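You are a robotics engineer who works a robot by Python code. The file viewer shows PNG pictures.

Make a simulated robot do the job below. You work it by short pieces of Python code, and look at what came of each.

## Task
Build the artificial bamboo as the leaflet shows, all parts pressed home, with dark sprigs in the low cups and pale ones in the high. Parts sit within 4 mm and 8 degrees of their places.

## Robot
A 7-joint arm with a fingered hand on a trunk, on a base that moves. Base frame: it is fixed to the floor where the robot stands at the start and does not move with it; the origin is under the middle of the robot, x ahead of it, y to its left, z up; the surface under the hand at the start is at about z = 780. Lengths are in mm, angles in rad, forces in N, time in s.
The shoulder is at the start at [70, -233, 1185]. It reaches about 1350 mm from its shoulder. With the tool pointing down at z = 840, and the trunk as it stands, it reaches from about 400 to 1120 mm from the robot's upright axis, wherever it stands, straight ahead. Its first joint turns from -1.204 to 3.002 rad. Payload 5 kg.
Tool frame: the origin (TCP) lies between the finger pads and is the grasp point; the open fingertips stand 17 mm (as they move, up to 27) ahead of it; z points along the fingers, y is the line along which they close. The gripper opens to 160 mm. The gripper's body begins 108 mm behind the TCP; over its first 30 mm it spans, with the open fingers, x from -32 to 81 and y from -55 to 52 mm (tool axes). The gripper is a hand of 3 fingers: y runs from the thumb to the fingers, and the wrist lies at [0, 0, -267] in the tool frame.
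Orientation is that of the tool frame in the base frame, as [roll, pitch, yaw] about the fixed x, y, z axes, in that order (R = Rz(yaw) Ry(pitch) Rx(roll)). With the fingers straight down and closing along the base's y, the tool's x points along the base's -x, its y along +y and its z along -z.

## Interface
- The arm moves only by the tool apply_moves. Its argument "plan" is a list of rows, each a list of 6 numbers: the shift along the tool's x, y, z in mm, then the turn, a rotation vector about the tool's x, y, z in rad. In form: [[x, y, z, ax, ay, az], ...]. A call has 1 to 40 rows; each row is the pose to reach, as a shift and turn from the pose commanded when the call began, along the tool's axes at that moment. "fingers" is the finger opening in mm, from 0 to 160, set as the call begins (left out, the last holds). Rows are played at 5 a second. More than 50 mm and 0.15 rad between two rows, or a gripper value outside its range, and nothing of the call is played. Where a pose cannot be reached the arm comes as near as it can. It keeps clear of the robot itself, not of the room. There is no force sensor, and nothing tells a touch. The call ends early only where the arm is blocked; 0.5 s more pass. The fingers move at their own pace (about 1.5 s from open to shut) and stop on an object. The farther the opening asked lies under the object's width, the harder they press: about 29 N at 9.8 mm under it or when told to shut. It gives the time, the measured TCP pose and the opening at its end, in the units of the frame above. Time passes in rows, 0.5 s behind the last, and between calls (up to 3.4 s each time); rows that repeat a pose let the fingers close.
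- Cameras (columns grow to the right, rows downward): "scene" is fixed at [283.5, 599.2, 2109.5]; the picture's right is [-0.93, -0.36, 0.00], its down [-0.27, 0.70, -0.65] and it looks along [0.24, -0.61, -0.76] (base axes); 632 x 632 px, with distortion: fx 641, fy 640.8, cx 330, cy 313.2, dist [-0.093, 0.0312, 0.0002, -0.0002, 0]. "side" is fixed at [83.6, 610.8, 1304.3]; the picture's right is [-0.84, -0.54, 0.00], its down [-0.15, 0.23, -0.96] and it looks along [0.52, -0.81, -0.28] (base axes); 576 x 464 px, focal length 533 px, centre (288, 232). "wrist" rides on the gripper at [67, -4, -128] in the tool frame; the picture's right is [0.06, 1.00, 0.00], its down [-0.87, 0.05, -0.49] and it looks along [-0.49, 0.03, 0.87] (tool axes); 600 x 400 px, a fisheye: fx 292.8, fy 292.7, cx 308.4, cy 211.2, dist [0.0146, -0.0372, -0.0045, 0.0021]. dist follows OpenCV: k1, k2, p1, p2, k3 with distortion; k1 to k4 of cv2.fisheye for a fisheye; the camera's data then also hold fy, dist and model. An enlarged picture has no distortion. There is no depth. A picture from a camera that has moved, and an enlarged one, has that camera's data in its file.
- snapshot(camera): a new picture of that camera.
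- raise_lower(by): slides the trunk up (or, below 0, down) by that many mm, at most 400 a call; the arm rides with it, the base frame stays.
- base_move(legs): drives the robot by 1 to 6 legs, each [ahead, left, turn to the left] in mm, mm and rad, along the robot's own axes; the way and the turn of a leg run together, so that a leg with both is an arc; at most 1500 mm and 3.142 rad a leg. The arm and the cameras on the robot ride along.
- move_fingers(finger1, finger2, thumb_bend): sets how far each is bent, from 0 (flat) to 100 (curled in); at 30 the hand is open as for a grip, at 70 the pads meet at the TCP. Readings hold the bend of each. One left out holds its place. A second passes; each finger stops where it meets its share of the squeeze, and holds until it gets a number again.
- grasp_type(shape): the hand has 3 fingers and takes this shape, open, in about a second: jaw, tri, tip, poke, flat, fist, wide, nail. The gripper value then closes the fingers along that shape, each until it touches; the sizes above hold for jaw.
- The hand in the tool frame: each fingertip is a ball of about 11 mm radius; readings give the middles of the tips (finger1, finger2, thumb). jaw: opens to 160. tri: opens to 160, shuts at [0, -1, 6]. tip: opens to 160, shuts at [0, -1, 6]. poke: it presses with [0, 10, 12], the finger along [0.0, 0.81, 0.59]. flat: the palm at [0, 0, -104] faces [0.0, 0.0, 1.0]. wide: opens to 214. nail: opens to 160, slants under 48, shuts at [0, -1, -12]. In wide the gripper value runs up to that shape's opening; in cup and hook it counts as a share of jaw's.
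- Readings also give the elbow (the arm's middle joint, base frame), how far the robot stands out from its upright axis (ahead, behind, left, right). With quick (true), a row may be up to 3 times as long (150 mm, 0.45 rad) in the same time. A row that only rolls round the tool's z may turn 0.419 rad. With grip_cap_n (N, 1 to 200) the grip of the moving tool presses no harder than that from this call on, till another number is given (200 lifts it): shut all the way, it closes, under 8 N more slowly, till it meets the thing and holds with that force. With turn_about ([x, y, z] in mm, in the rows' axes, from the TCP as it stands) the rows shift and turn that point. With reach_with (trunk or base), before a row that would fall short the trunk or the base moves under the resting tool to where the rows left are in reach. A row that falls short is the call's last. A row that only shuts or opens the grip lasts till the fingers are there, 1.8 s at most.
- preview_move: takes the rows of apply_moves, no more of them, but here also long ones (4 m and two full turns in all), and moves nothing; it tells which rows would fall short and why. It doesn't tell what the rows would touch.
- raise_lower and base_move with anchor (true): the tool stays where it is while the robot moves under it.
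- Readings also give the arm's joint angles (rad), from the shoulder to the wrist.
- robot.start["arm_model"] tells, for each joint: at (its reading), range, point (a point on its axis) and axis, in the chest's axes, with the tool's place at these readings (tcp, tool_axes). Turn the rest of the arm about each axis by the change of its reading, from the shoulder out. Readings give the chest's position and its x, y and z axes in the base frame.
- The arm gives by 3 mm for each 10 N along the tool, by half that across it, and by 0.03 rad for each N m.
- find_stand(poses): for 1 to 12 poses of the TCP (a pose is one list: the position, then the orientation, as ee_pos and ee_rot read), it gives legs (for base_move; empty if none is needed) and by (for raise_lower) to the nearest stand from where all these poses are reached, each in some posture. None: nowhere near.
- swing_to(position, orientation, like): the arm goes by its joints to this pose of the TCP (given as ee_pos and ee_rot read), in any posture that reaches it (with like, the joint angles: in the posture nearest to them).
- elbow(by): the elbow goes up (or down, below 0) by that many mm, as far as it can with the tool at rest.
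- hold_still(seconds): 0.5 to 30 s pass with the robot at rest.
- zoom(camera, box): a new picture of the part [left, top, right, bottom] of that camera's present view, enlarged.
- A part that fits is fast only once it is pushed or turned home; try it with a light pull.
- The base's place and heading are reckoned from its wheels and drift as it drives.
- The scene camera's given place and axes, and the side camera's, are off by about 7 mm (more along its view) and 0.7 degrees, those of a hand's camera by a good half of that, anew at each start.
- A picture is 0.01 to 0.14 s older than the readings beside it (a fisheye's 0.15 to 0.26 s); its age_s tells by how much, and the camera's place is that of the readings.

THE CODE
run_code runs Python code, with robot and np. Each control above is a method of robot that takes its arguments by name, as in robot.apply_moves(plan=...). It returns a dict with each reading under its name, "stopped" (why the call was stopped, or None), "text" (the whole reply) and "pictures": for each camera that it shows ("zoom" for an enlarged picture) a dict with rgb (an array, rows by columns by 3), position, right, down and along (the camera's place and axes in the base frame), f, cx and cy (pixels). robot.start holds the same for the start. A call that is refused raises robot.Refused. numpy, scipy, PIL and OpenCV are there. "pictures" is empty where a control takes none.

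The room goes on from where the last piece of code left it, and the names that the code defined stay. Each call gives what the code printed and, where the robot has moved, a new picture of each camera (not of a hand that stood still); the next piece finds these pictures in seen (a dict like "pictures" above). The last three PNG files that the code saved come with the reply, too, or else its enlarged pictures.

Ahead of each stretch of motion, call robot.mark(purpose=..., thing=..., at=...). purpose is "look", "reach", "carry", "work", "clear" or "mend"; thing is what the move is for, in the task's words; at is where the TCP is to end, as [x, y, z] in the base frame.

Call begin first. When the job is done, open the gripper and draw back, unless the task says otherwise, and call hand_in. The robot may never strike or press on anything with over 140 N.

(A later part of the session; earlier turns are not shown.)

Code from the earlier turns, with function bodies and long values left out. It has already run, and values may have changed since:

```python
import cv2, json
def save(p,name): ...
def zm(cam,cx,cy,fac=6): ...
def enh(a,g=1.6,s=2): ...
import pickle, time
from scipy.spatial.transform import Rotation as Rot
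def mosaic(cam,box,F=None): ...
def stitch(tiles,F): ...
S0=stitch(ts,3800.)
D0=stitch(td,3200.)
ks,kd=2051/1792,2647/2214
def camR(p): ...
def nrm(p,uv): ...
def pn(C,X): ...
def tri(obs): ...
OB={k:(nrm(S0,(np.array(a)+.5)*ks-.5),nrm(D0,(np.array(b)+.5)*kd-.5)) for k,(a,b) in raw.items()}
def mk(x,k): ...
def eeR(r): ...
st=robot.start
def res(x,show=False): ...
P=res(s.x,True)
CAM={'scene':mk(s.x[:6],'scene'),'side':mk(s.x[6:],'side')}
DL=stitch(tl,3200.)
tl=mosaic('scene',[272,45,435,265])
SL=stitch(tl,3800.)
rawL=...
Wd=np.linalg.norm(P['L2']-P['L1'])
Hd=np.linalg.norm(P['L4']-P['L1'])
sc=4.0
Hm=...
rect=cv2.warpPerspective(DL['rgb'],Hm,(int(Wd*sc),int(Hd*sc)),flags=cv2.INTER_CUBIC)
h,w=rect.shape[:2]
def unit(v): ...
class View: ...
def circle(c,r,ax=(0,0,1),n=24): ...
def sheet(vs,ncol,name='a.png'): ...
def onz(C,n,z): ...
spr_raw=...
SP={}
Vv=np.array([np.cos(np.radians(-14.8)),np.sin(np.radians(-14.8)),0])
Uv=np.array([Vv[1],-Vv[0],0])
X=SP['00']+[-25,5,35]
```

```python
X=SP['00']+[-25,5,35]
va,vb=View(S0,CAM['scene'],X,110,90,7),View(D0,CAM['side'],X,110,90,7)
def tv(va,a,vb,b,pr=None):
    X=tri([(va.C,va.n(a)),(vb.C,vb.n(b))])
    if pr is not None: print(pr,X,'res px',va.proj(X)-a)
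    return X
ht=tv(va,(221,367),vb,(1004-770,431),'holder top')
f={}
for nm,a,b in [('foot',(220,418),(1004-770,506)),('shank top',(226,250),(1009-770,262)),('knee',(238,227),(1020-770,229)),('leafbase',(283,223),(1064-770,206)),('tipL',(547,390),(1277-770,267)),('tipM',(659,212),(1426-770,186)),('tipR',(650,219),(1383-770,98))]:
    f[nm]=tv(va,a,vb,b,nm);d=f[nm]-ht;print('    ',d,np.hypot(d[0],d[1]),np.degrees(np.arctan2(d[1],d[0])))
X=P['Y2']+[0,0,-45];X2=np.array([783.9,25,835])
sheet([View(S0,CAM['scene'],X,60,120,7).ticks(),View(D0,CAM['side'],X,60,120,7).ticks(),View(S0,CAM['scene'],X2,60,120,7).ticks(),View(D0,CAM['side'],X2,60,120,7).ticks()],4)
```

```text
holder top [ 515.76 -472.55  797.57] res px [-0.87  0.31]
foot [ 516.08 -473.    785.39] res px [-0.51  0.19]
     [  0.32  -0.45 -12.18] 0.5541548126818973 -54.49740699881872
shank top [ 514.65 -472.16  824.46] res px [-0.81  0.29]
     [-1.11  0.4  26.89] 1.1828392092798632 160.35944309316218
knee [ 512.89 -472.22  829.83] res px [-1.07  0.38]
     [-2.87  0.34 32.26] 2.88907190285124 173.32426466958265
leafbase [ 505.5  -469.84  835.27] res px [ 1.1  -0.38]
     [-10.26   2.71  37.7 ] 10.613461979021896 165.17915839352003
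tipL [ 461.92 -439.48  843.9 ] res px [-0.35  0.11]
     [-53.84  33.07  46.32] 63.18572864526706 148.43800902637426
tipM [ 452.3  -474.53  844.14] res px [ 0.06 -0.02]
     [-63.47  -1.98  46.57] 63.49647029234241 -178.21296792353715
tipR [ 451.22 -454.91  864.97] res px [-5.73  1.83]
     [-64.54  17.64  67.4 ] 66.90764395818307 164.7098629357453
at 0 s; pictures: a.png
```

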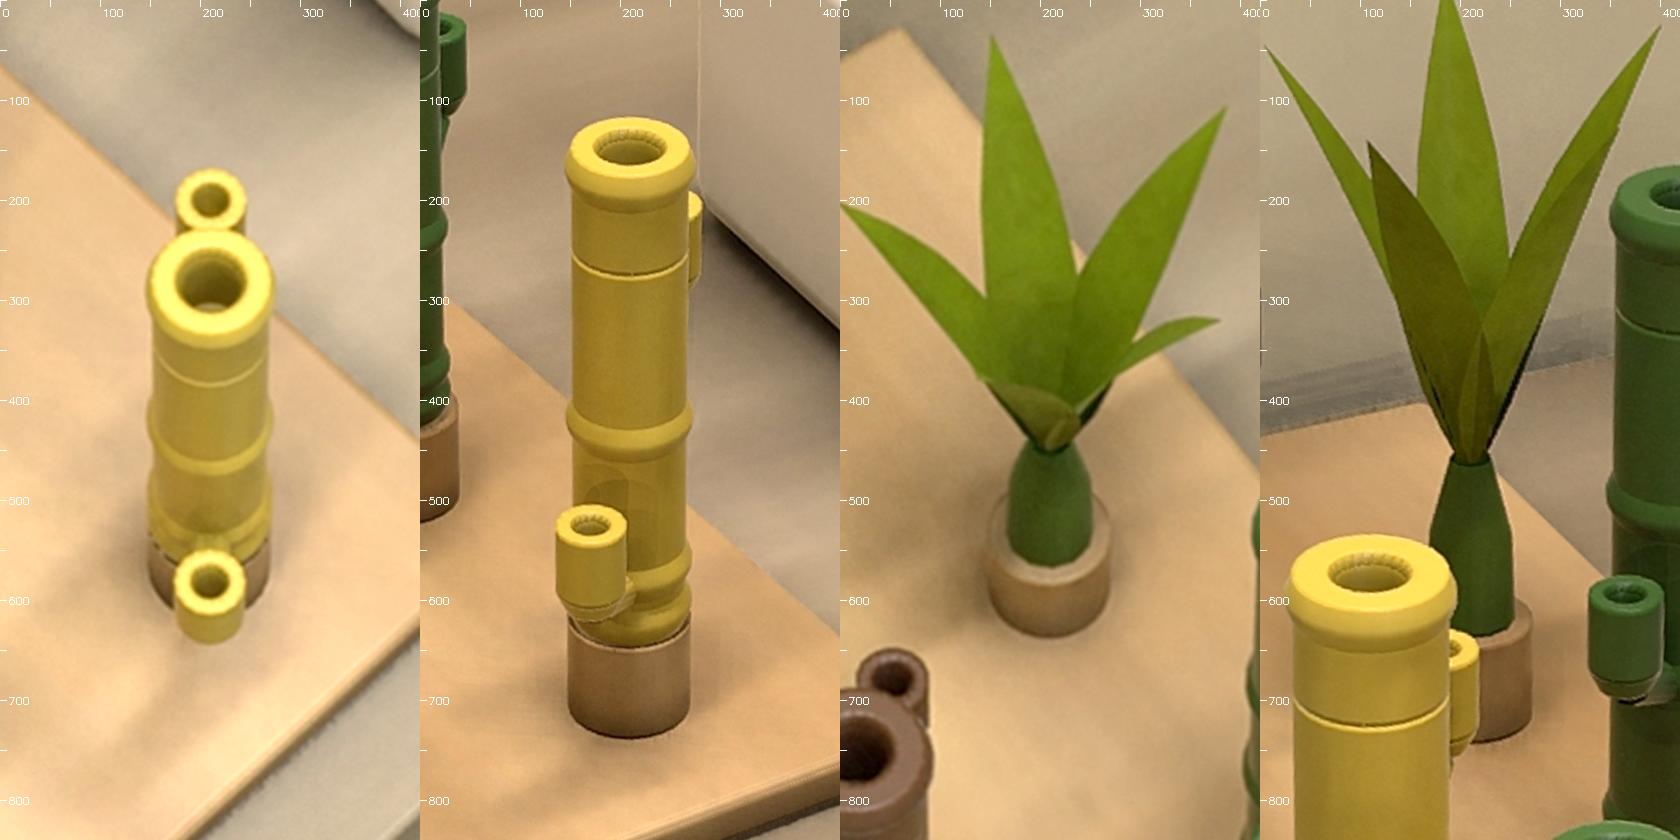

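```python
print(st['ee_pos'],st['ee_rot'],st['joint angles'])
def dirv(deg): return np.array([np.cos(np.radians(deg)),np.sin(np.radians(deg)),0.])
def toolR(xaz,tilt=0.):
    # tool x toward azimuth xaz; hand body leans toward that azimuth by tilt deg (negative: away from it)
    e=dirv(xaz);t=np.radians(tilt);Z=np.array([0,0,1.])
    z=-(np.sin(t)*e+np.cos(t)*Z);x=np.cos(t)*e-np.sin(t)*Z
    return np.array([x,np.cross(z,x),z]).T
CMD=[np.array(st['ee_pos'],float),toolR(180)]
def rows_for(poses,base=None):
    p0,R0=base if base is not None else CMD
    return [[float(v) for v in np.r_[R0.T@(p-p0),Rot.from_matrix(R0.T@R).as_rotvec()]] for p,R in poses]
def prev(poses):
    r=robot.preview_move(plan=rows_for(poses));return r
r=prev([(np.array([739,115,960.]),toolR(120)),(np.array([739,115,900.]),toolR(120)),(np.array([632,-76,970.]),toolR(117))])
print({k:v for k,v in r.items() if k!='pictures'})
```

```text
[466.0, -651.5, 1048.8] [3.139, -0.003, -3.141] [0.222, 2.152, -0.225, 2.096, -1.295, 0.496, 0.464]
{'stopped': None, 'text': 'would fall short: row 1, 2, 3 (row 1: joint 1, 2, 5 at its end (1 is at the shoulder); short by 234.0 mm and 0.297 rad; another posture of the arm reaches the last pose; with reach_with the robot looks for a place from which the rows are in reach)\nfingertips at the last pose, as now bent (base frame): [[704.0, -21.0, 964.0], [718.0, -47.0, 964.0], [549.0, -117.0, 966.0]]', 'would fall short': 'row 1, 2, 3 (row 1: joint 1, 2, 5 at its end (1 is at the shoulder); short by 234.0 mm and 0.297 rad; another posture of the arm reaches the last pose; with reach_with the robot looks for a place from which the rows are in reach)', 'fingertips at the last pose, as now bent (base frame)': [[704.0, -21.0, 964.0], [718.0, -47.0, 964.0], [549.0, -117.0, 966.0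]]}
at 0 s; pictures: scene, wrist, side
```

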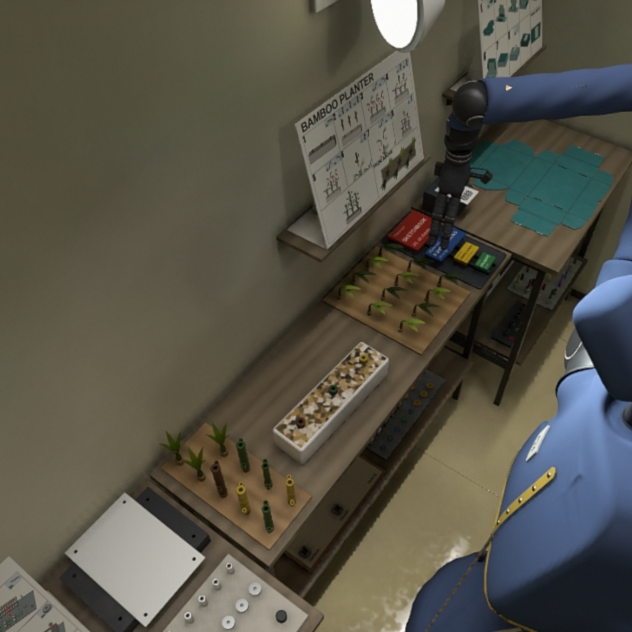

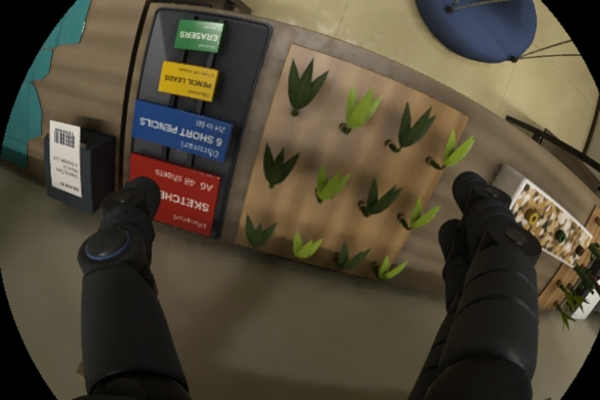

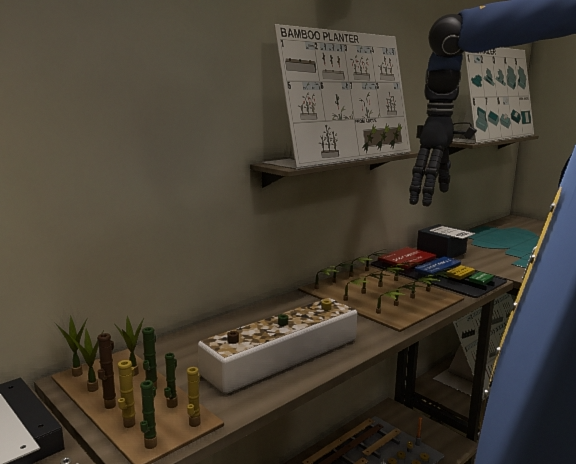

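```python
AM=st['arm_model'];Q0=np.array(AM['at']);QR=np.array(AM['range']);AP=np.array(AM['point']);AX=np.array([unit(a) for a in AM['axis']])
TA=np.array(AM['tool_axes']).T;u_,s_,v_=np.linalg.svd(TA);TA=u_@v_;TC=np.array(AM['tcp'])
def rod(a,t):
    K=np.array([[0,-a[2],a[1]],[a[2],0,-a[0]],[-a[1],a[0],0]]);return np.eye(3)+np.sin(t)*K+(1-np.cos(t))*K@K
CH=[np.array(st['chest position']),np.array(st['chest axes']).T]
def fk(q,dz=0,off=(0,0,0)):
    R=CH[1].copy();t=CH[0]+[0,0,dz]+np.array(off);pts=[];axs=[]
    for i in range(7):
        pts.append(R@AP[i]+t);axs.append(R@AX[i])
        Ri=rod(AX[i],q[i]-Q0[i]);t=t+R@(AP[i]-Ri@AP[i]);R=R@Ri
    return R@TC+t,R@TA,np.array(pts),np.array(axs)
QM=QR.mean(1);QH=(QR[:,1]-QR[:,0])/2
def ik(p,R,q,dz=0,off=(0,0,0),it=120,center=0.05):
    q=q.copy()
    for k in range(it):
        pp,RR,pts,axs=fk(q,dz,off)
        e=np.r_[(p-pp)/400,Rot.from_matrix(R@RR.T).as_rotvec()]
        J=np.vstack([(np.cross(axs,pp-pts)/400).T,axs.T])
        Ji=J.T@np.linalg.inv(J@J.T+1e-4*np.eye(6));z=(q-QM)/QH
        dq=Ji@e+(np.eye(7)-Ji@J)@(-center*4*z**5/QH)*(k<it-8)
        m=np.abs(dq).max();dq*=min(1,0.25/max(m,1e-9));q=np.clip(q+dq,QR[:,0],QR[:,1])
    pp,RR,pts,axs=fk(q,dz,off)
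    return q,np.linalg.norm(p-pp)+400*np.linalg.norm(Rot.from_matrix(R@RR.T).as_rotvec()),np.min(np.minimum(q-QR[:,0],QR[:,1]-q)),pts
print(fk(Q0)[0],fk(Q0)[2][3])
tests={'B1 pick':([739,115,903],toolR(120)),'G2 pick':([610,148,880],toolR(120)),'B1 place':([632,-76,970],toolR(117)),'G3 place':([596,-186,1120],toolR(117)),
'crown pick':([867,82,812],toolR(120,30)),'spr00':([516,-472,812],toolR(165,20)),'spr03':([463,-671,812],toolR(165,20)),'spr23':([659,-728,812],toolR(165,25)),
'paleB':([642,-97,980],toolR(-63,20)),'paleY':([571,-317,960],toolR(-63,0)),'paleG3':([607,-208,1125],toolR(-63,20)),'darkY':([549,-275,925],toolR(117,20))}
rng=np.random.default_rng(0)
for dz in (0,180,350):
    print('dz',dz)
    for k,(p,R) in tests.items():
        q,e,m,pts=ik(np.array(p,float),R,Q0,dz)
        print(f'{k:10s}',q,round(e,1),round(m,2),pts[3].round())
```

```text
[ 465.19 -644.75 1052.94] [  40.42 -706.61 1486.22]
dz 0
B1 pick    [-1.15  2.57  1.26  1.78 -1.25  0.29  2.61] 392.1 0.0 [ 524. -508. 1373.]
G2 pick    [-1.15  2.57  1.3   2.03 -1.21  0.21  2.9 ] 400.1 0.0 [ 523. -508. 1375.]
B1 place   [-0.99  2.57  1.16  2.11 -1.21  0.37  2.66] 57.6 0.0 [ 490. -509. 1439.]
G3 place   [-0.56  2.52  0.91  2.16 -1.15  0.66  2.5 ] 0.0 0.05 [ 340. -536. 1575.]
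crown pick [-1.15  2.57  1.1   1.64 -1.47 -0.03  2.69] 674.5 0.0 [ 525. -510. 1368.]
spr00      [-0.42  2.01  0.03  2.46 -0.88 -0.38  1.21] 0.0 0.06 [ 203. -740. 1388.]
spr03      [ 0.53  1.97 -0.96  2.25 -0.78 -0.18  0.65] 0.0 0.26 [  -7. -762. 1360.]
spr23      [-0.18  1.82 -0.17  1.89 -0.8  -0.13  0.61] 0.0 0.62 [ 131. -779. 1306.]
paleB      [-0.89  2.5   0.92  2.05 -0.83  0.6  -0.58] 0.0 0.07 [ 447. -545. 1462.]
paleY      [-0.6   2.34  0.6   2.29 -1.04  0.36 -0.78] 0.0 0.22 [ 323. -623. 1502.]
paleG3     [-0.55  2.37  0.79  2.05 -0.97  0.86 -0.74] 0.0 0.2 [ 313. -605. 1530.]
darkY      [-0.8   2.57  0.81  2.45 -1.25  0.08  2.75] 3.0 0.0 [ 437. -515. 1504.]
dz 180
B1 pick    [-1.15  2.57  1.05  1.8  -1.01  0.12  2.66] 495.9 0.0 [ 525. -511. 1546.]
G2 pick    [-1.15  2.57  1.07  2.03 -1.   -0.02  2.91] 523.9 0.0 [ 525. -511. 1547.]
B1 place   [-1.15  2.57  1.01  2.09 -1.07  0.09  2.67] 123.9 0.0 [ 525. -512. 1545.]
G3 place   [-0.83  2.5   0.88  2.25 -1.06  0.32  2.59] 0.0 0.06 [ 434. -543. 1662.]
crown pick [-1.15  2.57  0.97  1.66 -1.33 -0.17  2.8 ] 805.8 0.0 [ 525. -512. 1543.]
spr00      [ 0.49  1.4  -0.96  2.27 -1.07 -0.7   0.9 ] 0.0 0.24 [ 149. -781. 1264.]
spr03      [ 0.32  1.76 -1.08  2.11 -0.52 -0.37  0.51] 0.0 0.4 [  64. -790. 1440.]
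spr23      [ 0.14  1.43 -0.49  1.75 -0.84 -0.36  0.33] 0.0 0.63 [ 117. -786. 1275.]
paleB      [-1.12  2.55  0.81  2.03 -0.7   0.35 -0.65] 0.0 0.02 [ 514. -525. 1551.]
paleY      [-0.93  2.36  0.55  2.26 -0.89  0.04 -0.79] 0.0 0.21 [ 419. -616. 1585.]
paleG3     [-0.79  2.35  0.72  2.13 -0.82  0.57 -0.74] 0.0 0.22 [ 382. -615. 1635.]
darkY      [-1.15  2.57  0.77  2.36 -1.24 -0.28  2.8 ] 42.3 0.0 [ 525. -516. 1537.]
dz 350
B1 pick    [-1.15  2.57  0.88  1.78 -0.81 -0.04  2.66] 656.7 0.0 [ 525. -514. 1710.]
G2 pick    [-1.15  2.57  0.9   2.   -0.83 -0.22  2.88] 697.9 0.0 [ 525. -514. 1711.]
B1 place   [-1.15  2.57  0.78  2.02 -0.81 -0.09  2.64] 311.0 0.0 [ 525. -516. 1707.]
G3 place   [-1.11  2.55  0.8   2.2  -0.95  0.03  2.57] 0.0 0.02 [ 512. -525. 1725.]
crown pick [-1.15  2.57  0.85  1.65 -1.2  -0.31  2.89] 975.0 0.0 [ 525. -515. 1710.]
spr00      [-0.01  1.17 -0.64  2.02 -0.75 -0.82  0.44] 0.0 0.49 [  99. -742. 1296.]
spr03      [ 0.16  1.51 -1.08  1.88 -0.34 -0.43  0.34] 0.0 0.64 [  98. -791. 1473.]
spr23      [ 0.08  1.19 -0.51  1.52 -0.67 -0.42  0.07] 0.0 0.8 [ 122. -748. 1314.]
paleB      [-1.15  2.57  0.61  1.93 -0.44  0.22 -0.69] 193.4 0.0 [ 524. -520. 1703.]
paleY      [-1.15  2.52  0.39  2.12 -0.59 -0.15 -0.82] 44.8 0.0 [ 509. -548. 1692.]
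paleG3     [-1.04  2.4   0.62  2.09 -0.66  0.34 -0.8 ] 0.0 0.12 [ 456. -594. 1728.]
darkY      [-1.15  2.57  0.56  2.21 -1.   -0.5   2.78] 293.5 0.0 [ 524. -522. 1701.]
at 0 s; pictures: none, as the robot has not moved
```

```python
def allik(p,R,dz=0,off=(0,0,0),n=14):
    out=[]
    for i in range(n):
        q=QM+QH*rng.uniform(-.8,.8,7);q,e,m,pts=ik(np.array(p,float),R,q,dz,off,it=70,center=0.1)
        if e<1 and not any(np.abs(q-o[0]).max()<0.35 for o in out): out.append((q,m,pts))
    return sorted(out,key=lambda o:-o[1])
t0=time.time()
for dz in (0,250):
    print('dz',dz)
    for k,(p,R) in tests.items():
        for q,m,pts in allik(p,R,dz)[:3]: print(f'{k:10s}',q,round(m,2),pts[3].round())
print(time.time()-t0)
```

```text
dz 0
B1 pick    [ 2.01  0.12 -2.02  1.67 -1.14  0.39  2.58] 0.33 [ 587. -265. 1406.]
G2 pick    [ 1.99  0.1  -1.94  1.92 -1.12  0.29  2.86] 0.14 [ 590. -251. 1402.]
B1 place   [ 2.2   0.48 -2.05  2.11 -1.15  0.39  2.67] 0.32 [ 497. -463. 1470.]
G3 place   [ 2.51  0.66 -2.12  2.15 -1.25  0.64  2.49] 0.22 [ 359. -551. 1548.]
G3 place   [-0.56  2.52  0.91  2.16 -1.15  0.66  2.5 ] 0.05 [ 340. -536. 1575.]
crown pick [ 1.9  -0.21 -2.28  1.29 -1.34  0.2   2.45] 0.13 [ 594.  -87. 1335.]
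spr00      [ 1.68  1.49 -1.77  2.45 -1.38 -0.39  1.2 ] 0.06 [ 155. -789. 1186.]
spr00      [-0.42  2.01  0.03  2.46 -0.88 -0.38  1.21] 0.06 [ 203. -740. 1388.]
spr00      [ 2.14 -0.12  2.26  2.46  0.87 -0.38  1.26] 0.06 [ 558. -196. 1464.]
spr03      [ 2.13  0.26  2.04  2.25  0.96 -0.21  0.99] 0.27 [ 532. -408. 1455.]
spr03      [ 0.62  1.95 -1.01  2.25 -0.84 -0.19  0.65] 0.26 [ -16. -766. 1340.]
spr03      [-0.98  1.22  1.09  2.23 -1.46 -0.3   0.56] 0.01 [ -54. -771. 1080.]
spr23      [-0.17  1.81 -0.17  1.89 -0.81 -0.14  0.6 ] 0.62 [ 129. -780. 1302.]
spr23      [ 1.99  0.16  2.09  1.88  0.98 -0.2   1.4 ] 0.48 [ 580. -353. 1393.]
spr23      [ 0.79  1.59 -0.89  1.87 -1.08 -0.24  0.5 ] 0.38 [ 102. -794. 1187.]
paleB      [ 2.07  0.72 -1.95  2.03 -1.08  0.54 -0.64] 0.39 [ 469. -576. 1385.]
paleB      [-0.89  2.5   0.92  2.05 -0.83  0.6  -0.58] 0.07 [ 447. -545. 1462.]
paleY      [-0.6   2.34  0.6   2.29 -1.04  0.36 -0.78] 0.22 [ 323. -623. 1502.]
paleY      [ 2.34  0.94 -2.22  2.28 -1.3   0.32 -0.8 ] 0.17 [ 342. -670. 1413.]
paleY      [ 2.56 -0.37  2.57  2.3   0.64  0.4  -0.55] 0.0 [ 387.  -49. 1612.]
paleG3     [ 2.4   0.86 -2.07  2.04 -1.22  0.81 -0.8 ] 0.25 [ 348. -636. 1462.]
paleG3     [-0.55  2.37  0.79  2.05 -0.97  0.86 -0.74] 0.2 [ 313. -605. 1529.]
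darkY      [ 2.35  0.57 -2.33  2.45 -1.25  0.08  2.75] 0.07 [ 438. -511. 1507.]
dz 250
B1 pick    [ 1.6   0.11 -1.99  1.53 -1.15  0.04  2.47] 0.31 [ 633. -261. 1435.]
G2 pick    [ 1.56  0.07 -1.99  1.76 -1.16 -0.09  2.72] 0.29 [ 633. -240. 1414.]
B1 place   [ 1.75  0.47 -2.06  2.03 -1.14 -0.03  2.61] 0.33 [ 581. -458. 1511.]
G3 place   [ 2.07  0.7  -2.11  2.24 -1.18  0.17  2.57] 0.28 [ 477. -568. 1633.]
G3 place   [-0.95  2.52  0.85  2.24 -1.02  0.2   2.59] 0.05 [ 468. -538. 1690.]
crown pick [ 0.71 -0.03 -1.    1.2   0.27 -1.84  0.03] 0.17 [ 454. -185. 1024.]
crown pick [ 0.68 -0.06 -0.82  1.2  -0.28 -1.84  0.45] 0.17 [ 441. -173. 1014.]
crown pick [ 1.42 -0.2  -2.13  0.95 -1.39 -0.23  2.29] 0.08 [ 606.  -90. 1333.]
spr00      [ 0.3   1.34 -0.88  2.18 -0.92 -0.76  0.74] 0.33 [ 141. -772. 1289.]
spr00      [ 0.63  1.37 -1.27  2.18 -0.84 -0.75  0.77] 0.33 [ 166. -776. 1323.]
spr00      [-0.17 -0.01  0.36  2.19  0.66 -1.7  -2.3 ] 0.3 [  10. -241.  875.]
spr03      [ 0.76  1.65 -1.56  2.02 -0.48 -0.42  0.42] 0.49 [  65. -795. 1441.]
spr03      [-0.11  1.69 -0.77  2.03 -0.38 -0.4   0.46] 0.49 [ 102. -793. 1473.]
spr03      [-0.71  1.05  0.44  1.99 -1.03 -0.58  0.16] 0.43 [ -75. -729. 1212.]
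spr23      [ 1.08  1.43 -1.68  1.68 -0.58 -0.31  0.39] 0.83 [ 169. -784. 1377.]
spr23      [ 0.43  1.41 -0.92  1.67 -0.68 -0.35  0.31] 0.79 [ 141. -782. 1334.]
spr23      [ 0.05  1.31 -0.41  1.66 -0.79 -0.41  0.21] 0.67 [ 114. -772. 1279.]
paleB      [ 1.62  0.72 -1.9   1.96 -1.04  0.18 -0.8 ] 0.42 [ 518. -575. 1445.]
paleY      [ 1.75  0.98 -2.09  2.19 -1.2  -0.13 -0.88] 0.26 [ 411. -679. 1476.]
paleY      [-1.06  2.39  0.53  2.21 -0.82 -0.06 -0.81] 0.09 [ 454. -604. 1613.]
paleY      [ 1.38  1.03 -1.61  2.18 -1.46 -0.19 -0.91] 0.01 [ 385. -696. 1372.]
paleG3     [ 1.93  0.93 -1.98  2.11 -1.13  0.39 -0.84] 0.33 [ 415. -664. 1547.]
paleG3     [-0.89  2.36  0.68  2.13 -0.76  0.46 -0.76] 0.2 [ 412. -609. 1676.]
darkY      [ 1.8   0.54 -2.37  2.28 -1.25 -0.39  2.78] 0.2 [ 560. -497. 1523.]
16.893953561782837
at 0 s; pictures: none, as the robot has not moved
```

```python
z=zm('scene',390,50,3.5);z2=zm('side',400,40,2)
sheet([enh(z['rgb'],1.2,1),enh(z2['rgb'],1.5,1)],2)
for dz in (0,120):
  qB,e,m,pts=ik(np.array([730,110,990.]),toolR(120),np.array([2.0,0.12,-2.0,1.67,-1.14,0.39,2.58]),dz)
  print(qB,e,m)
  for s_ in np.linspace(0,1,11):
    p,R,pts,_=fk(Q0+(qB-Q0)*s_,dz);print(round(s_,1),p.round(),'u,v',round(p@Uv),round(p@Vv),'z axis',R[:,2],'elbow',pts[3].round(),'wrist v',round(pts[5]@Vv))
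```

```text
[ 2.14  0.13 -2.02  1.69 -1.14  0.52  2.59] 9.955437142629222e-13 0.3253907595722787
0.0 [ 465. -645. 1053.] u,v 505 614 z axis [ 0. -0. -1.] elbow [  40. -707. 1486.] wrist v 614
0.1 [ 479. -629.  986.] u,v 486 624 z axis [ 0.07  0.22 -0.97] elbow [  25. -760. 1376.] wrist v 622
0.2 [ 519. -575.  925.] u,v 424 649 z axis [ 0.1   0.41 -0.91] elbow [  52. -789. 1266.] wrist v 651
0.3 [ 574. -489.  885.] u,v 326 680 z axis [ 0.08  0.57 -0.82] elbow [ 119. -793. 1175.] wrist v 697
0.4 [ 630. -379.  872.] u,v 206 706 z axis [ 0.02  0.67 -0.74] elbow [ 214. -773. 1117.] wrist v 746
0.5 [ 674. -259.  881.] u,v 78 718 z axis [-0.07  0.7  -0.71] elbow [ 322. -729. 1099.] wrist v 784
0.6 [ 699. -141.  904.] u,v -42 711 z axis [-0.17  0.67 -0.72] elbow [ 427. -664. 1123.] wrist v 801
0.7 [706. -38. 928.] u,v -144 693 z axis [-0.23  0.57 -0.79] elbow [ 512. -582. 1185.] wrist v 791
0.8 [706.  41. 949.] u,v -220 672 z axis [-0.23  0.42 -0.88] elbow [ 566. -486. 1274.] wrist v 761
0.9 [711.  90. 966.] u,v -269 664 z axis [-0.15  0.22 -0.96] elbow [ 579. -381. 1375.] wrist v 719
1.0 [730. 110. 990.] u,v -293 678 z axis [ 0.  0. -1.] elbow [ 552. -271. 1473.] wrist v 678
[ 1.96  0.13 -2.02  1.69 -1.14  0.34  2.6 ] 4.800340759103786e-13 0.3291249066494597
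0.0 [ 465. -645. 1173.] u,v 505 614 z axis [ 0. -0. -1.] elbow [  40. -707. 1606.] wrist v 614
0.1 [ 478. -633. 1098.] u,v 490 624 z axis [ 0.06  0.2  -0.98] elbow [  28. -760. 1497.] wrist v 623
0.2 [ 513. -583. 1026.] u,v 433 645 z axis [ 0.08  0.38 -0.92] elbow [  55. -789. 1387.] wrist v 650
0.3 [ 564. -499.  972.] u,v 339 673 z axis [ 0.07  0.53 -0.85] elbow [ 118. -793. 1293.] wrist v 691
0.4 [ 617. -391.  943.] u,v 220 696 z axis [ 0.01  0.62 -0.78] elbow [ 208. -773. 1227.] wrist v 736
0.5 [ 660. -270.  935.] u,v 93 707 z axis [-0.07  0.66 -0.75] elbow [ 313. -729. 1196.] wrist v 771
0.6 [ 686. -151.  942.] u,v -29 702 z axis [-0.16  0.63 -0.76] elbow [ 418. -664. 1205.] wrist v 787
0.7 [696. -46. 955.] u,v -134 685 z axis [-0.22  0.54 -0.81] elbow [ 508. -582. 1249.] wrist v 779
0.8 [699.  35. 965.] u,v -213 667 z axis [-0.22  0.4  -0.89] elbow [ 573. -487. 1321.] wrist v 752
0.9 [707.  87. 974.] u,v -265 661 z axis [-0.15  0.21 -0.97] elbow [ 603. -382. 1410.] wrist v 714
1.0 [730. 110. 990.] u,v -293 678 z axis [ 0. -0. -1.] elbow [ 597. -272. 1502.] wrist v 678
at 0 s; pictures: a.png
```

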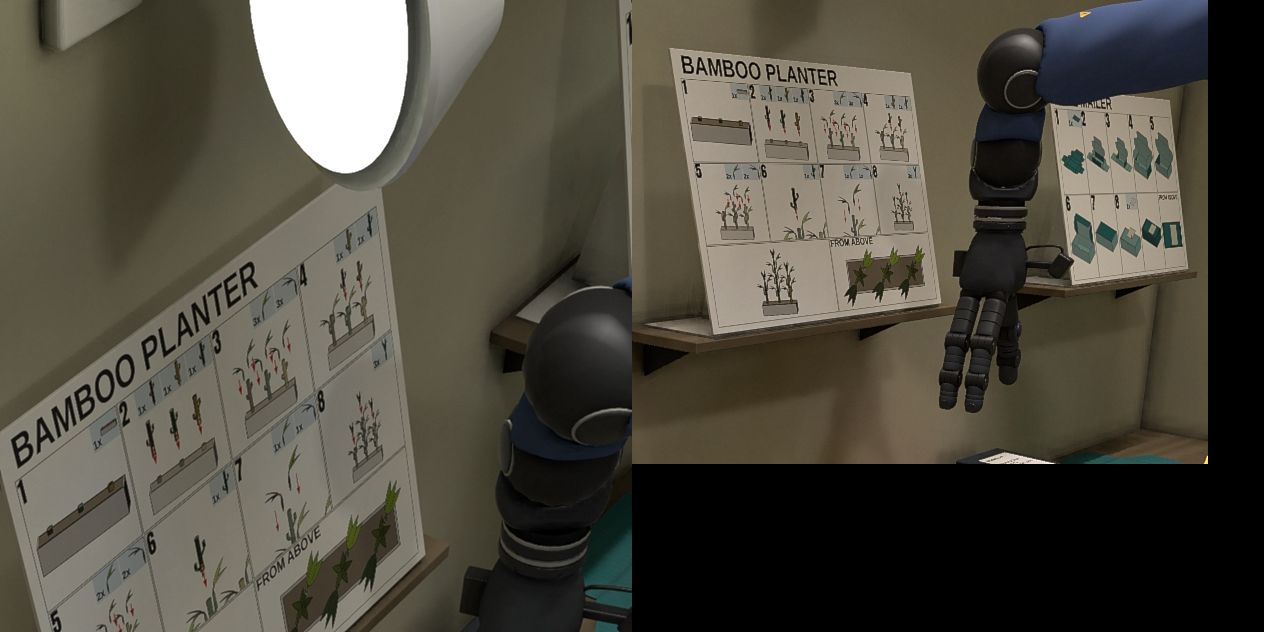

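```python
def ray(C,n): return unit(C[1]@np.array([n[0],n[1],1.]))
def onv(C,n,v): d=ray(C,n);return C[0]+d*(v-C[0]@Vv)/(d@Vv)
def uvz(X): X=np.asarray(X);return np.stack([X@Uv,X@Vv,X[...,2]],-1)
sh=onv(CAM['side'],nrm(DL,(98,165)),872.4);print('shadow of leaflet corner',uvz(sh),uvz(P['top_l']),'to light',unit(uvz(P['top_l'])-uvz(sh)))
print('scene same',uvz(onv(CAM['scene'],nrm(SL,(45,520)),872.4)))
for uv in [(115,245),(80,215),(215,100),(55,45),(140,5)]: print(uv,uvz(onv(CAM['scene'],nrm(z,uv),872.4)))
# disc outline
m=(z['rgb'].min(2)>245).astype(np.uint8);cs,_=cv2.findContours(m,cv2.RETR_EXTERNAL,cv2.CHAIN_APPROX_NONE);c_=max(cs,key=len)[:,0];c_=c_[c_[:,1]>2]
N=np.array([nrm(z,p) for p in c_]);Dm=np.c_[N[:,0]**2,N[:,0]*N[:,1],N[:,1]**2,N,np.ones(len(N))];a=np.linalg.svd(Dm)[2][-1]
Qc=np.array([[a[0],a[1]/2,a[3]/2],[a[1]/2,a[2],a[4]/2],[a[3]/2,a[4]/2,a[5]]]);w,V=np.linalg.eigh(Qc)
if (w>0).sum()==1: w,V=np.linalg.eigh(-Qc)
l3,l2,l1=w
for sg in (1,-1):
    n=np.sqrt((l1-l2)/(l1-l3))*V[:,2]*sg+np.sqrt((l2-l3)/(l1-l3))*V[:,0];n*=-np.sign(n[2])
    c=np.linalg.solve(Qc,n);c/=c[2];d=CAM['scene'][1]@c;nw=CAM['scene'][1]@n
    pts=np.c_[N,np.ones(len(N))];pts=pts*((c@n)/(pts@n))[:,None];rr=np.linalg.norm(pts-c,axis=1).mean()
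    print('normal uvz',uvz(nw))
    for t in (700,900,1000,1100,1200,1300):
        X=CAM['scene'][0]+d*t;print('  ',uvz(X).round(),'r',round(rr*t),'aim',uvz(X+nw*(780-X[2])/nw[2]).round())
```

```text
shadow of leaflet corner [ 185.6   872.4  1384.58] [ 181.19  822.27 1418.2 ] to light [-0.07 -0.83  0.56]
scene same [ 186.05  872.4  1386.  ]
(115, 245) [ 369.97  872.4  1439.21]
(80, 215) [ 334.7   872.4  1473.56]
(215, 100) [ 477.63  872.4  1489.25]
(55, 45) [ 314.91  872.4  1581.19]
(140, 5) [ 396.36  872.4  1575.11]
normal uvz [ 0.51 -0.85  0.09]
   [-165.  362. 1648.] r 597 aim [-4942.  8269.   780.]
   [ -26.  431. 1516.] r 768 aim [-4075.  7132.   780.]
   [  43.  466. 1450.] r 853 aim [-3641.  6564.   780.]
   [ 112.  501. 1383.] r 939 aim [-3208.  5996.   780.]
   [ 182.  535. 1317.] r 1024 aim [-2774.  5428.   780.]
   [ 251.  570. 1251.] r 1109 aim [-2340.  4859.   780.]
normal uvz [-0.77  0.51  0.38]
   [-467.  755. 1644.] r 810 aim [1279. -388.  780.]
   [-414.  936. 1510.] r 1042 aim [1062.  -30.  780.]
   [-388. 1027. 1444.] r 1158 aim [953. 150. 780.]
   [-361. 1118. 1377.] r 1273 aim [845. 329. 780.]
   [-335. 1209. 1310.] r 1389 aim [736. 508. 780.]
   [-309. 1299. 1243.] r 1505 aim [627. 687. 780.]
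at 0 s; pictures: none, as the robot has not moved
```

```python
def W_(u,v,z): return u*Uv+v*Vv+np.array([0,0,z])
def boxd(X,lo,hi): return np.linalg.norm(np.maximum(0,np.maximum(np.array(lo)-X,X-np.array(hi))),axis=-1)
def envd(Xw):
    X=uvz(Xw)
    d=np.minimum(boxd(X,(150,742,1100),(680,900,1130)),872-X[...,1])
    vl=748+(np.clip(X[...,2],1125,1420)-1125)*0.25
    d=np.minimum(d,np.sqrt(np.maximum(0,vl-X[...,1])**2+np.maximum(0,np.maximum(175-X[...,0],X[...,0]-610))**2+np.maximum(0,np.maximum(1125-X[...,2],X[...,2]-1420))**2))
    d=np.minimum(d,boxd(X,(300,630,1545),(480,872,1750)))
    return d
def armpts(q,dz=0):
    p,R,pts,_=fk(q,dz);S=[];r=[]
    for a,b,ra in ((pts[2],pts[3],75),(pts[3],pts[4],62),(pts[4],pts[5],50),(pts[5],p-R[:,2]*110,45)):
        for s_ in np.linspace(0,1,5): S.append(a+(b-a)*s_);r.append(ra)
    for l,ra in (([67,-4,-128],20),([0,90,5],25),([0,-90,5],15),([0,70,-60],28),([0,-70,-60],20)): S.append(p+R@l);r.append(ra)
    return np.array(S),np.array(r),p,R
def pathcheck(qa,qb,dz=0):
    dm=1e9;zm_=1e9;zt=1e9;dev=0;pa=fk(qa,dz)[0];pb=fk(qb,dz)[0]
    for s_ in np.linspace(0,1,15):
        S,r,p,R=armpts(qa+(qb-qa)*s_,dz);dm=min(dm,(envd(S)-r).min());zm_=min(zm_,(S[:,2]-r).min());zt=min(zt,p[2])
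        w=unit(pb-pa);dev=max(dev,np.linalg.norm(np.cross(p-pa,w)))
    return round(dm),round(zm_),round(min(pa[2],pb[2])-zt),round(dev)
for u in (-250,-100,50,200,350):
  for v in (470,540):
    for zz in (1000,1100):
        q,e,m,pts=ik(W_(u,v,zz),toolR(150),np.array([2.0,0.6,-2.0,2,-1.14,0.39,2.]),0,center=0.1)
        print(u,v,zz,q,round(e),round(m,2),pathcheck(Q0,q))
```

```text
-250 470 1000 [ 2.23  0.16 -1.86  2.13 -1.07  0.46  2.52] 0 0.38 (-13, 850, 77, 148)
-250 470 1100 [ 2.37  0.19 -1.82  2.08 -1.08  0.64  2.47] 0 0.38 (-4, 885, 97, 153)
-250 540 1000 [ 2.22  0.19 -1.93  2.02 -1.08  0.47  2.36] 0 0.39 (-35, 837, 90, 147)
-250 540 1100 [ 2.36  0.2  -1.91  1.97 -1.1   0.65  2.32] 0 0.37 (-31, 871, 109, 151)
-100 470 1000 [ 2.28  0.42 -1.9   2.38 -1.08  0.43  2.49] 0 0.13 (-12, 860, 72, 122)
-100 470 1100 [ 2.42  0.46 -1.84  2.32 -1.12  0.64  2.43] 0 0.19 (7, 898, 88, 127)
-100 540 1000 [ 2.27  0.45 -1.98  2.26 -1.11  0.43  2.31] 0 0.25 (-11, 847, 85, 125)
-100 540 1100 [ 2.42  0.46 -1.95  2.2  -1.14  0.63  2.26] 0 0.31 (8, 882, 101, 129)
50 470 1000 [ 2.37  0.73 -1.98  2.51 -1.16  0.44  2.33] 50 0.0 (43, 870, 77, 105)
50 470 1100 [ 2.53  0.75 -1.91  2.49 -1.22  0.68  2.27] 0 0.02 (81, 909, 79, 109)
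50 540 1000 [ 2.35  0.74 -2.06  2.42 -1.2   0.42  2.14] 0 0.09 (44, 854, 82, 111)
50 540 1100 [ 2.52  0.74 -2.03  2.36 -1.24  0.63  2.08] 0 0.16 (64, 891, 96, 119)
200 470 1000 [ 2.53  1.11 -2.11  2.51 -1.38  0.49  1.99] 117 0.0 (87, 884, 87, 97)
200 470 1100 [ 2.73  1.07 -2.08  2.51 -1.44  0.73  1.93] 44 0.0 (87, 921, 71, 105)
200 540 1000 [ 2.5   1.07 -2.2   2.49 -1.38  0.42  1.85] 0 0.03 (87, 861, 80, 103)
200 540 1100 [ 2.71  1.01 -2.21  2.42 -1.43  0.64  1.78] 0 0.04 (87, 897, 94, 120)
350 470 1000 [ 2.46  1.51 -1.78  2.51 -1.47  0.58  1.5 ] 341 0.0 (87, 949, 46, 64)
350 470 1100 [ 2.97  1.37 -2.25  2.51 -1.47  0.76  1.45] 287 0.0 (87, 937, 53, 81)
350 540 1000 [ 2.73  1.41 -2.3   2.44 -1.47  0.42  1.45] 206 0.0 (87, 889, 77, 98)
350 540 1100 [ 2.97  1.25 -2.57  2.37 -1.47  0.6   1.39] 155 0.0 (87, 880, 110, 115)
at 0 s; pictures: none, as the robot has not moved
```

```python
W0=robot.snapshot(camera='wrist')['pictures']['wrist']
robot.mark(purpose='reach',thing='brown stem',at=[739,115,900])
r=robot.grasp_type(shape='tip');print(r['text'])
```

```text
t: 0.9
ee_pos: [466.0, -651.4, 1048.5]
ee_rot: [3.139, -0.003, -3.141]
finger_gap: 159.8
shape: tip
bend: [30.0, 30.0, 30.0]
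fingertips: [[15.3, 89.8, 6.7], [-14.0, 90.0, 6.3], [0.5, -91.9, 4.9]]
joint angles: [0.22, 2.152, -0.223, 2.096, -1.295, 0.496, 0.463]
elbow: [41.1, -707.9, 1486.9]
trunk travel left (down, up): [-575.0, 365.0]
robot x, y, heading: [3.0, 4.4, -0.004]
stands out: [523.0, 280.0, 280.0, 813.0]
chest position: [2.8, -6.2, 1183.8]
chest axes: [[1.0, 0.0, -0.0017], [0.0, 1.0, 0.0059], [0.0017, -0.0059, 1.0]]
at 1 s; pictures: scene, wrist, side
```

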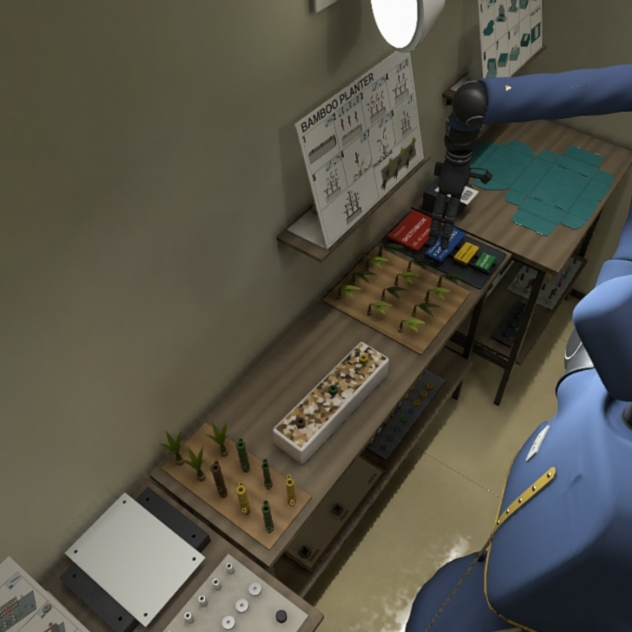

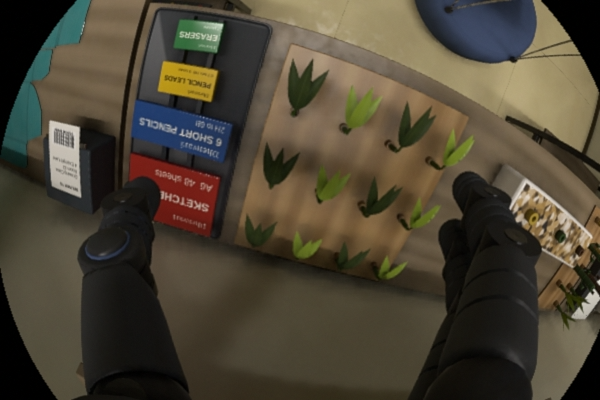

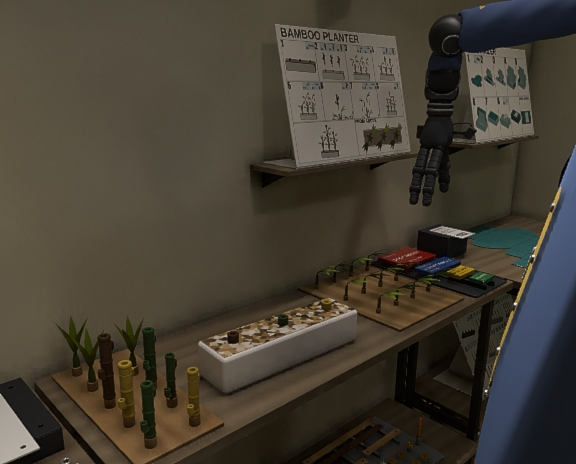

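```python
a=zm('wrist',140,205,5);b=zm('wrist',475,215,4);c=zm('side',424,182,6)
def gam(a,g=4,p=0.7): return np.clip((a/255.*g)**p*255,0,255).astype(np.uint8)
print(a['rgb'].shape,b['rgb'].shape)
sheet([gam(a['rgb']),gam(b['rgb']),gam(c['rgb'],3)],3)
```

```text
(600, 600, 3) (600, 600, 3)
at 1 s; pictures: a.png
```

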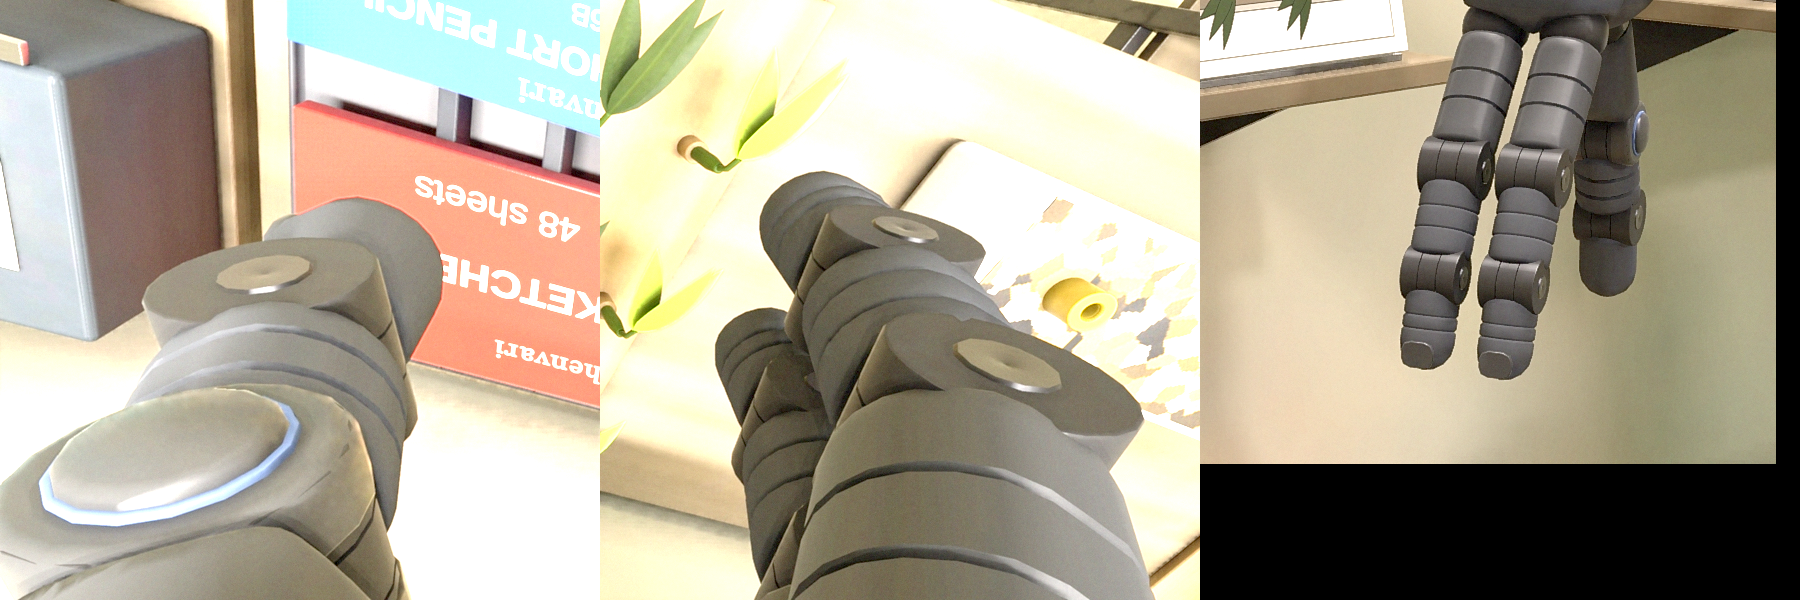

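```python
from scipy.optimize import minimize
def swing_cost(qb,dz,show=False):
    pa=fk(Q0,dz)[0];pb,Rb,ptsb,_=fk(qb,dz)
    dm=1e9;zm_=1e9;zt=1e9;dev=0;w=unit(pb-pa);xm=1e9
    for s_ in np.linspace(0.1,1,10):
        S,r,p,R=armpts(Q0+(qb-Q0)*s_,dz);dm=min(dm,(envd(S)-r).min());zm_=min(zm_,(S[:,2]-r).min());zt=min(zt,p[2]);dev=max(dev,np.linalg.norm(np.cross(p-pa,w)));xm=min(xm,p[0])
    dip=min(pa[2],pb[2])-zt;tilt=np.degrees(np.arccos(-Rb[2,2]));m=np.min(np.minimum(qb-QR[:,0],QR[:,1]-qb))
    c=max(0,70-dm)**2+max(0,930-zm_)**2+max(0,dip-30)**2+max(0,dev-150)**2+max(0,430-xm)**2+1e5*max(0,0.15-m)**2+0.5*tilt**2
    c+=1e4*(max(0,qb[1]-1.1)**2+max(0,1.5-qb[0])**2)+0.002*np.sum((pb-[730,110,1000])**2)
    if show: print(dz,qb,'pos',pb.round(),uvz(pb).round(),'tilt',round(tilt),'xaz',round(np.degrees(np.arctan2(Rb[1,0],Rb[0,0]))),'clear',round(dm),'zmin',round(zm_),'dip',round(dip),'dev',round(dev),'m',round(m,2),'elbow',uvz(ptsb[3]).round())
    return c
SW={}
for dz in (0,80,160):
    o=minimize(lambda q:swing_cost(q,dz)/100,np.array([2.0,0.6,-2.0,2.2,-1.14,0.39,2.0]),method='BFGS',options={'maxiter':60,'eps':1e-4})
    SW[dz]=o.x;swing_cost(o.x,dz,True)
```

```text
0 [ 2.61  0.66 -1.65  2.3  -1.23  0.89  1.31] pos [ 429.  -66. 1263.] [ -46.  431. 1263.] tilt 8 xaz -150 clear 69 zmin 961 dip 34 dev 129 m 0.21 elbow [ 451.  438. 1586.]
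80 [ 1.89  0.72 -1.75  2.37 -1.25  0.29 -1.56] pos [504. -95. 992.] [-37. 512. 992.] tilt 11 xaz 6 clear 68 zmin 926 dip 34 dev 113 m 0.14 elbow [ 430.  627. 1400.]
160 [ 2.32 -0.18 -2.42  2.3  -0.56 -0.16  2.61] pos [547.  66. 964.] [-204.  512.  964.] tilt 17 xaz 154 clear 37 zmin 927 dip 0 dev 129 m 0.14 elbow [ -24.  500. 1698.]
at 1 s; pictures: none, as the robot has not moved
```

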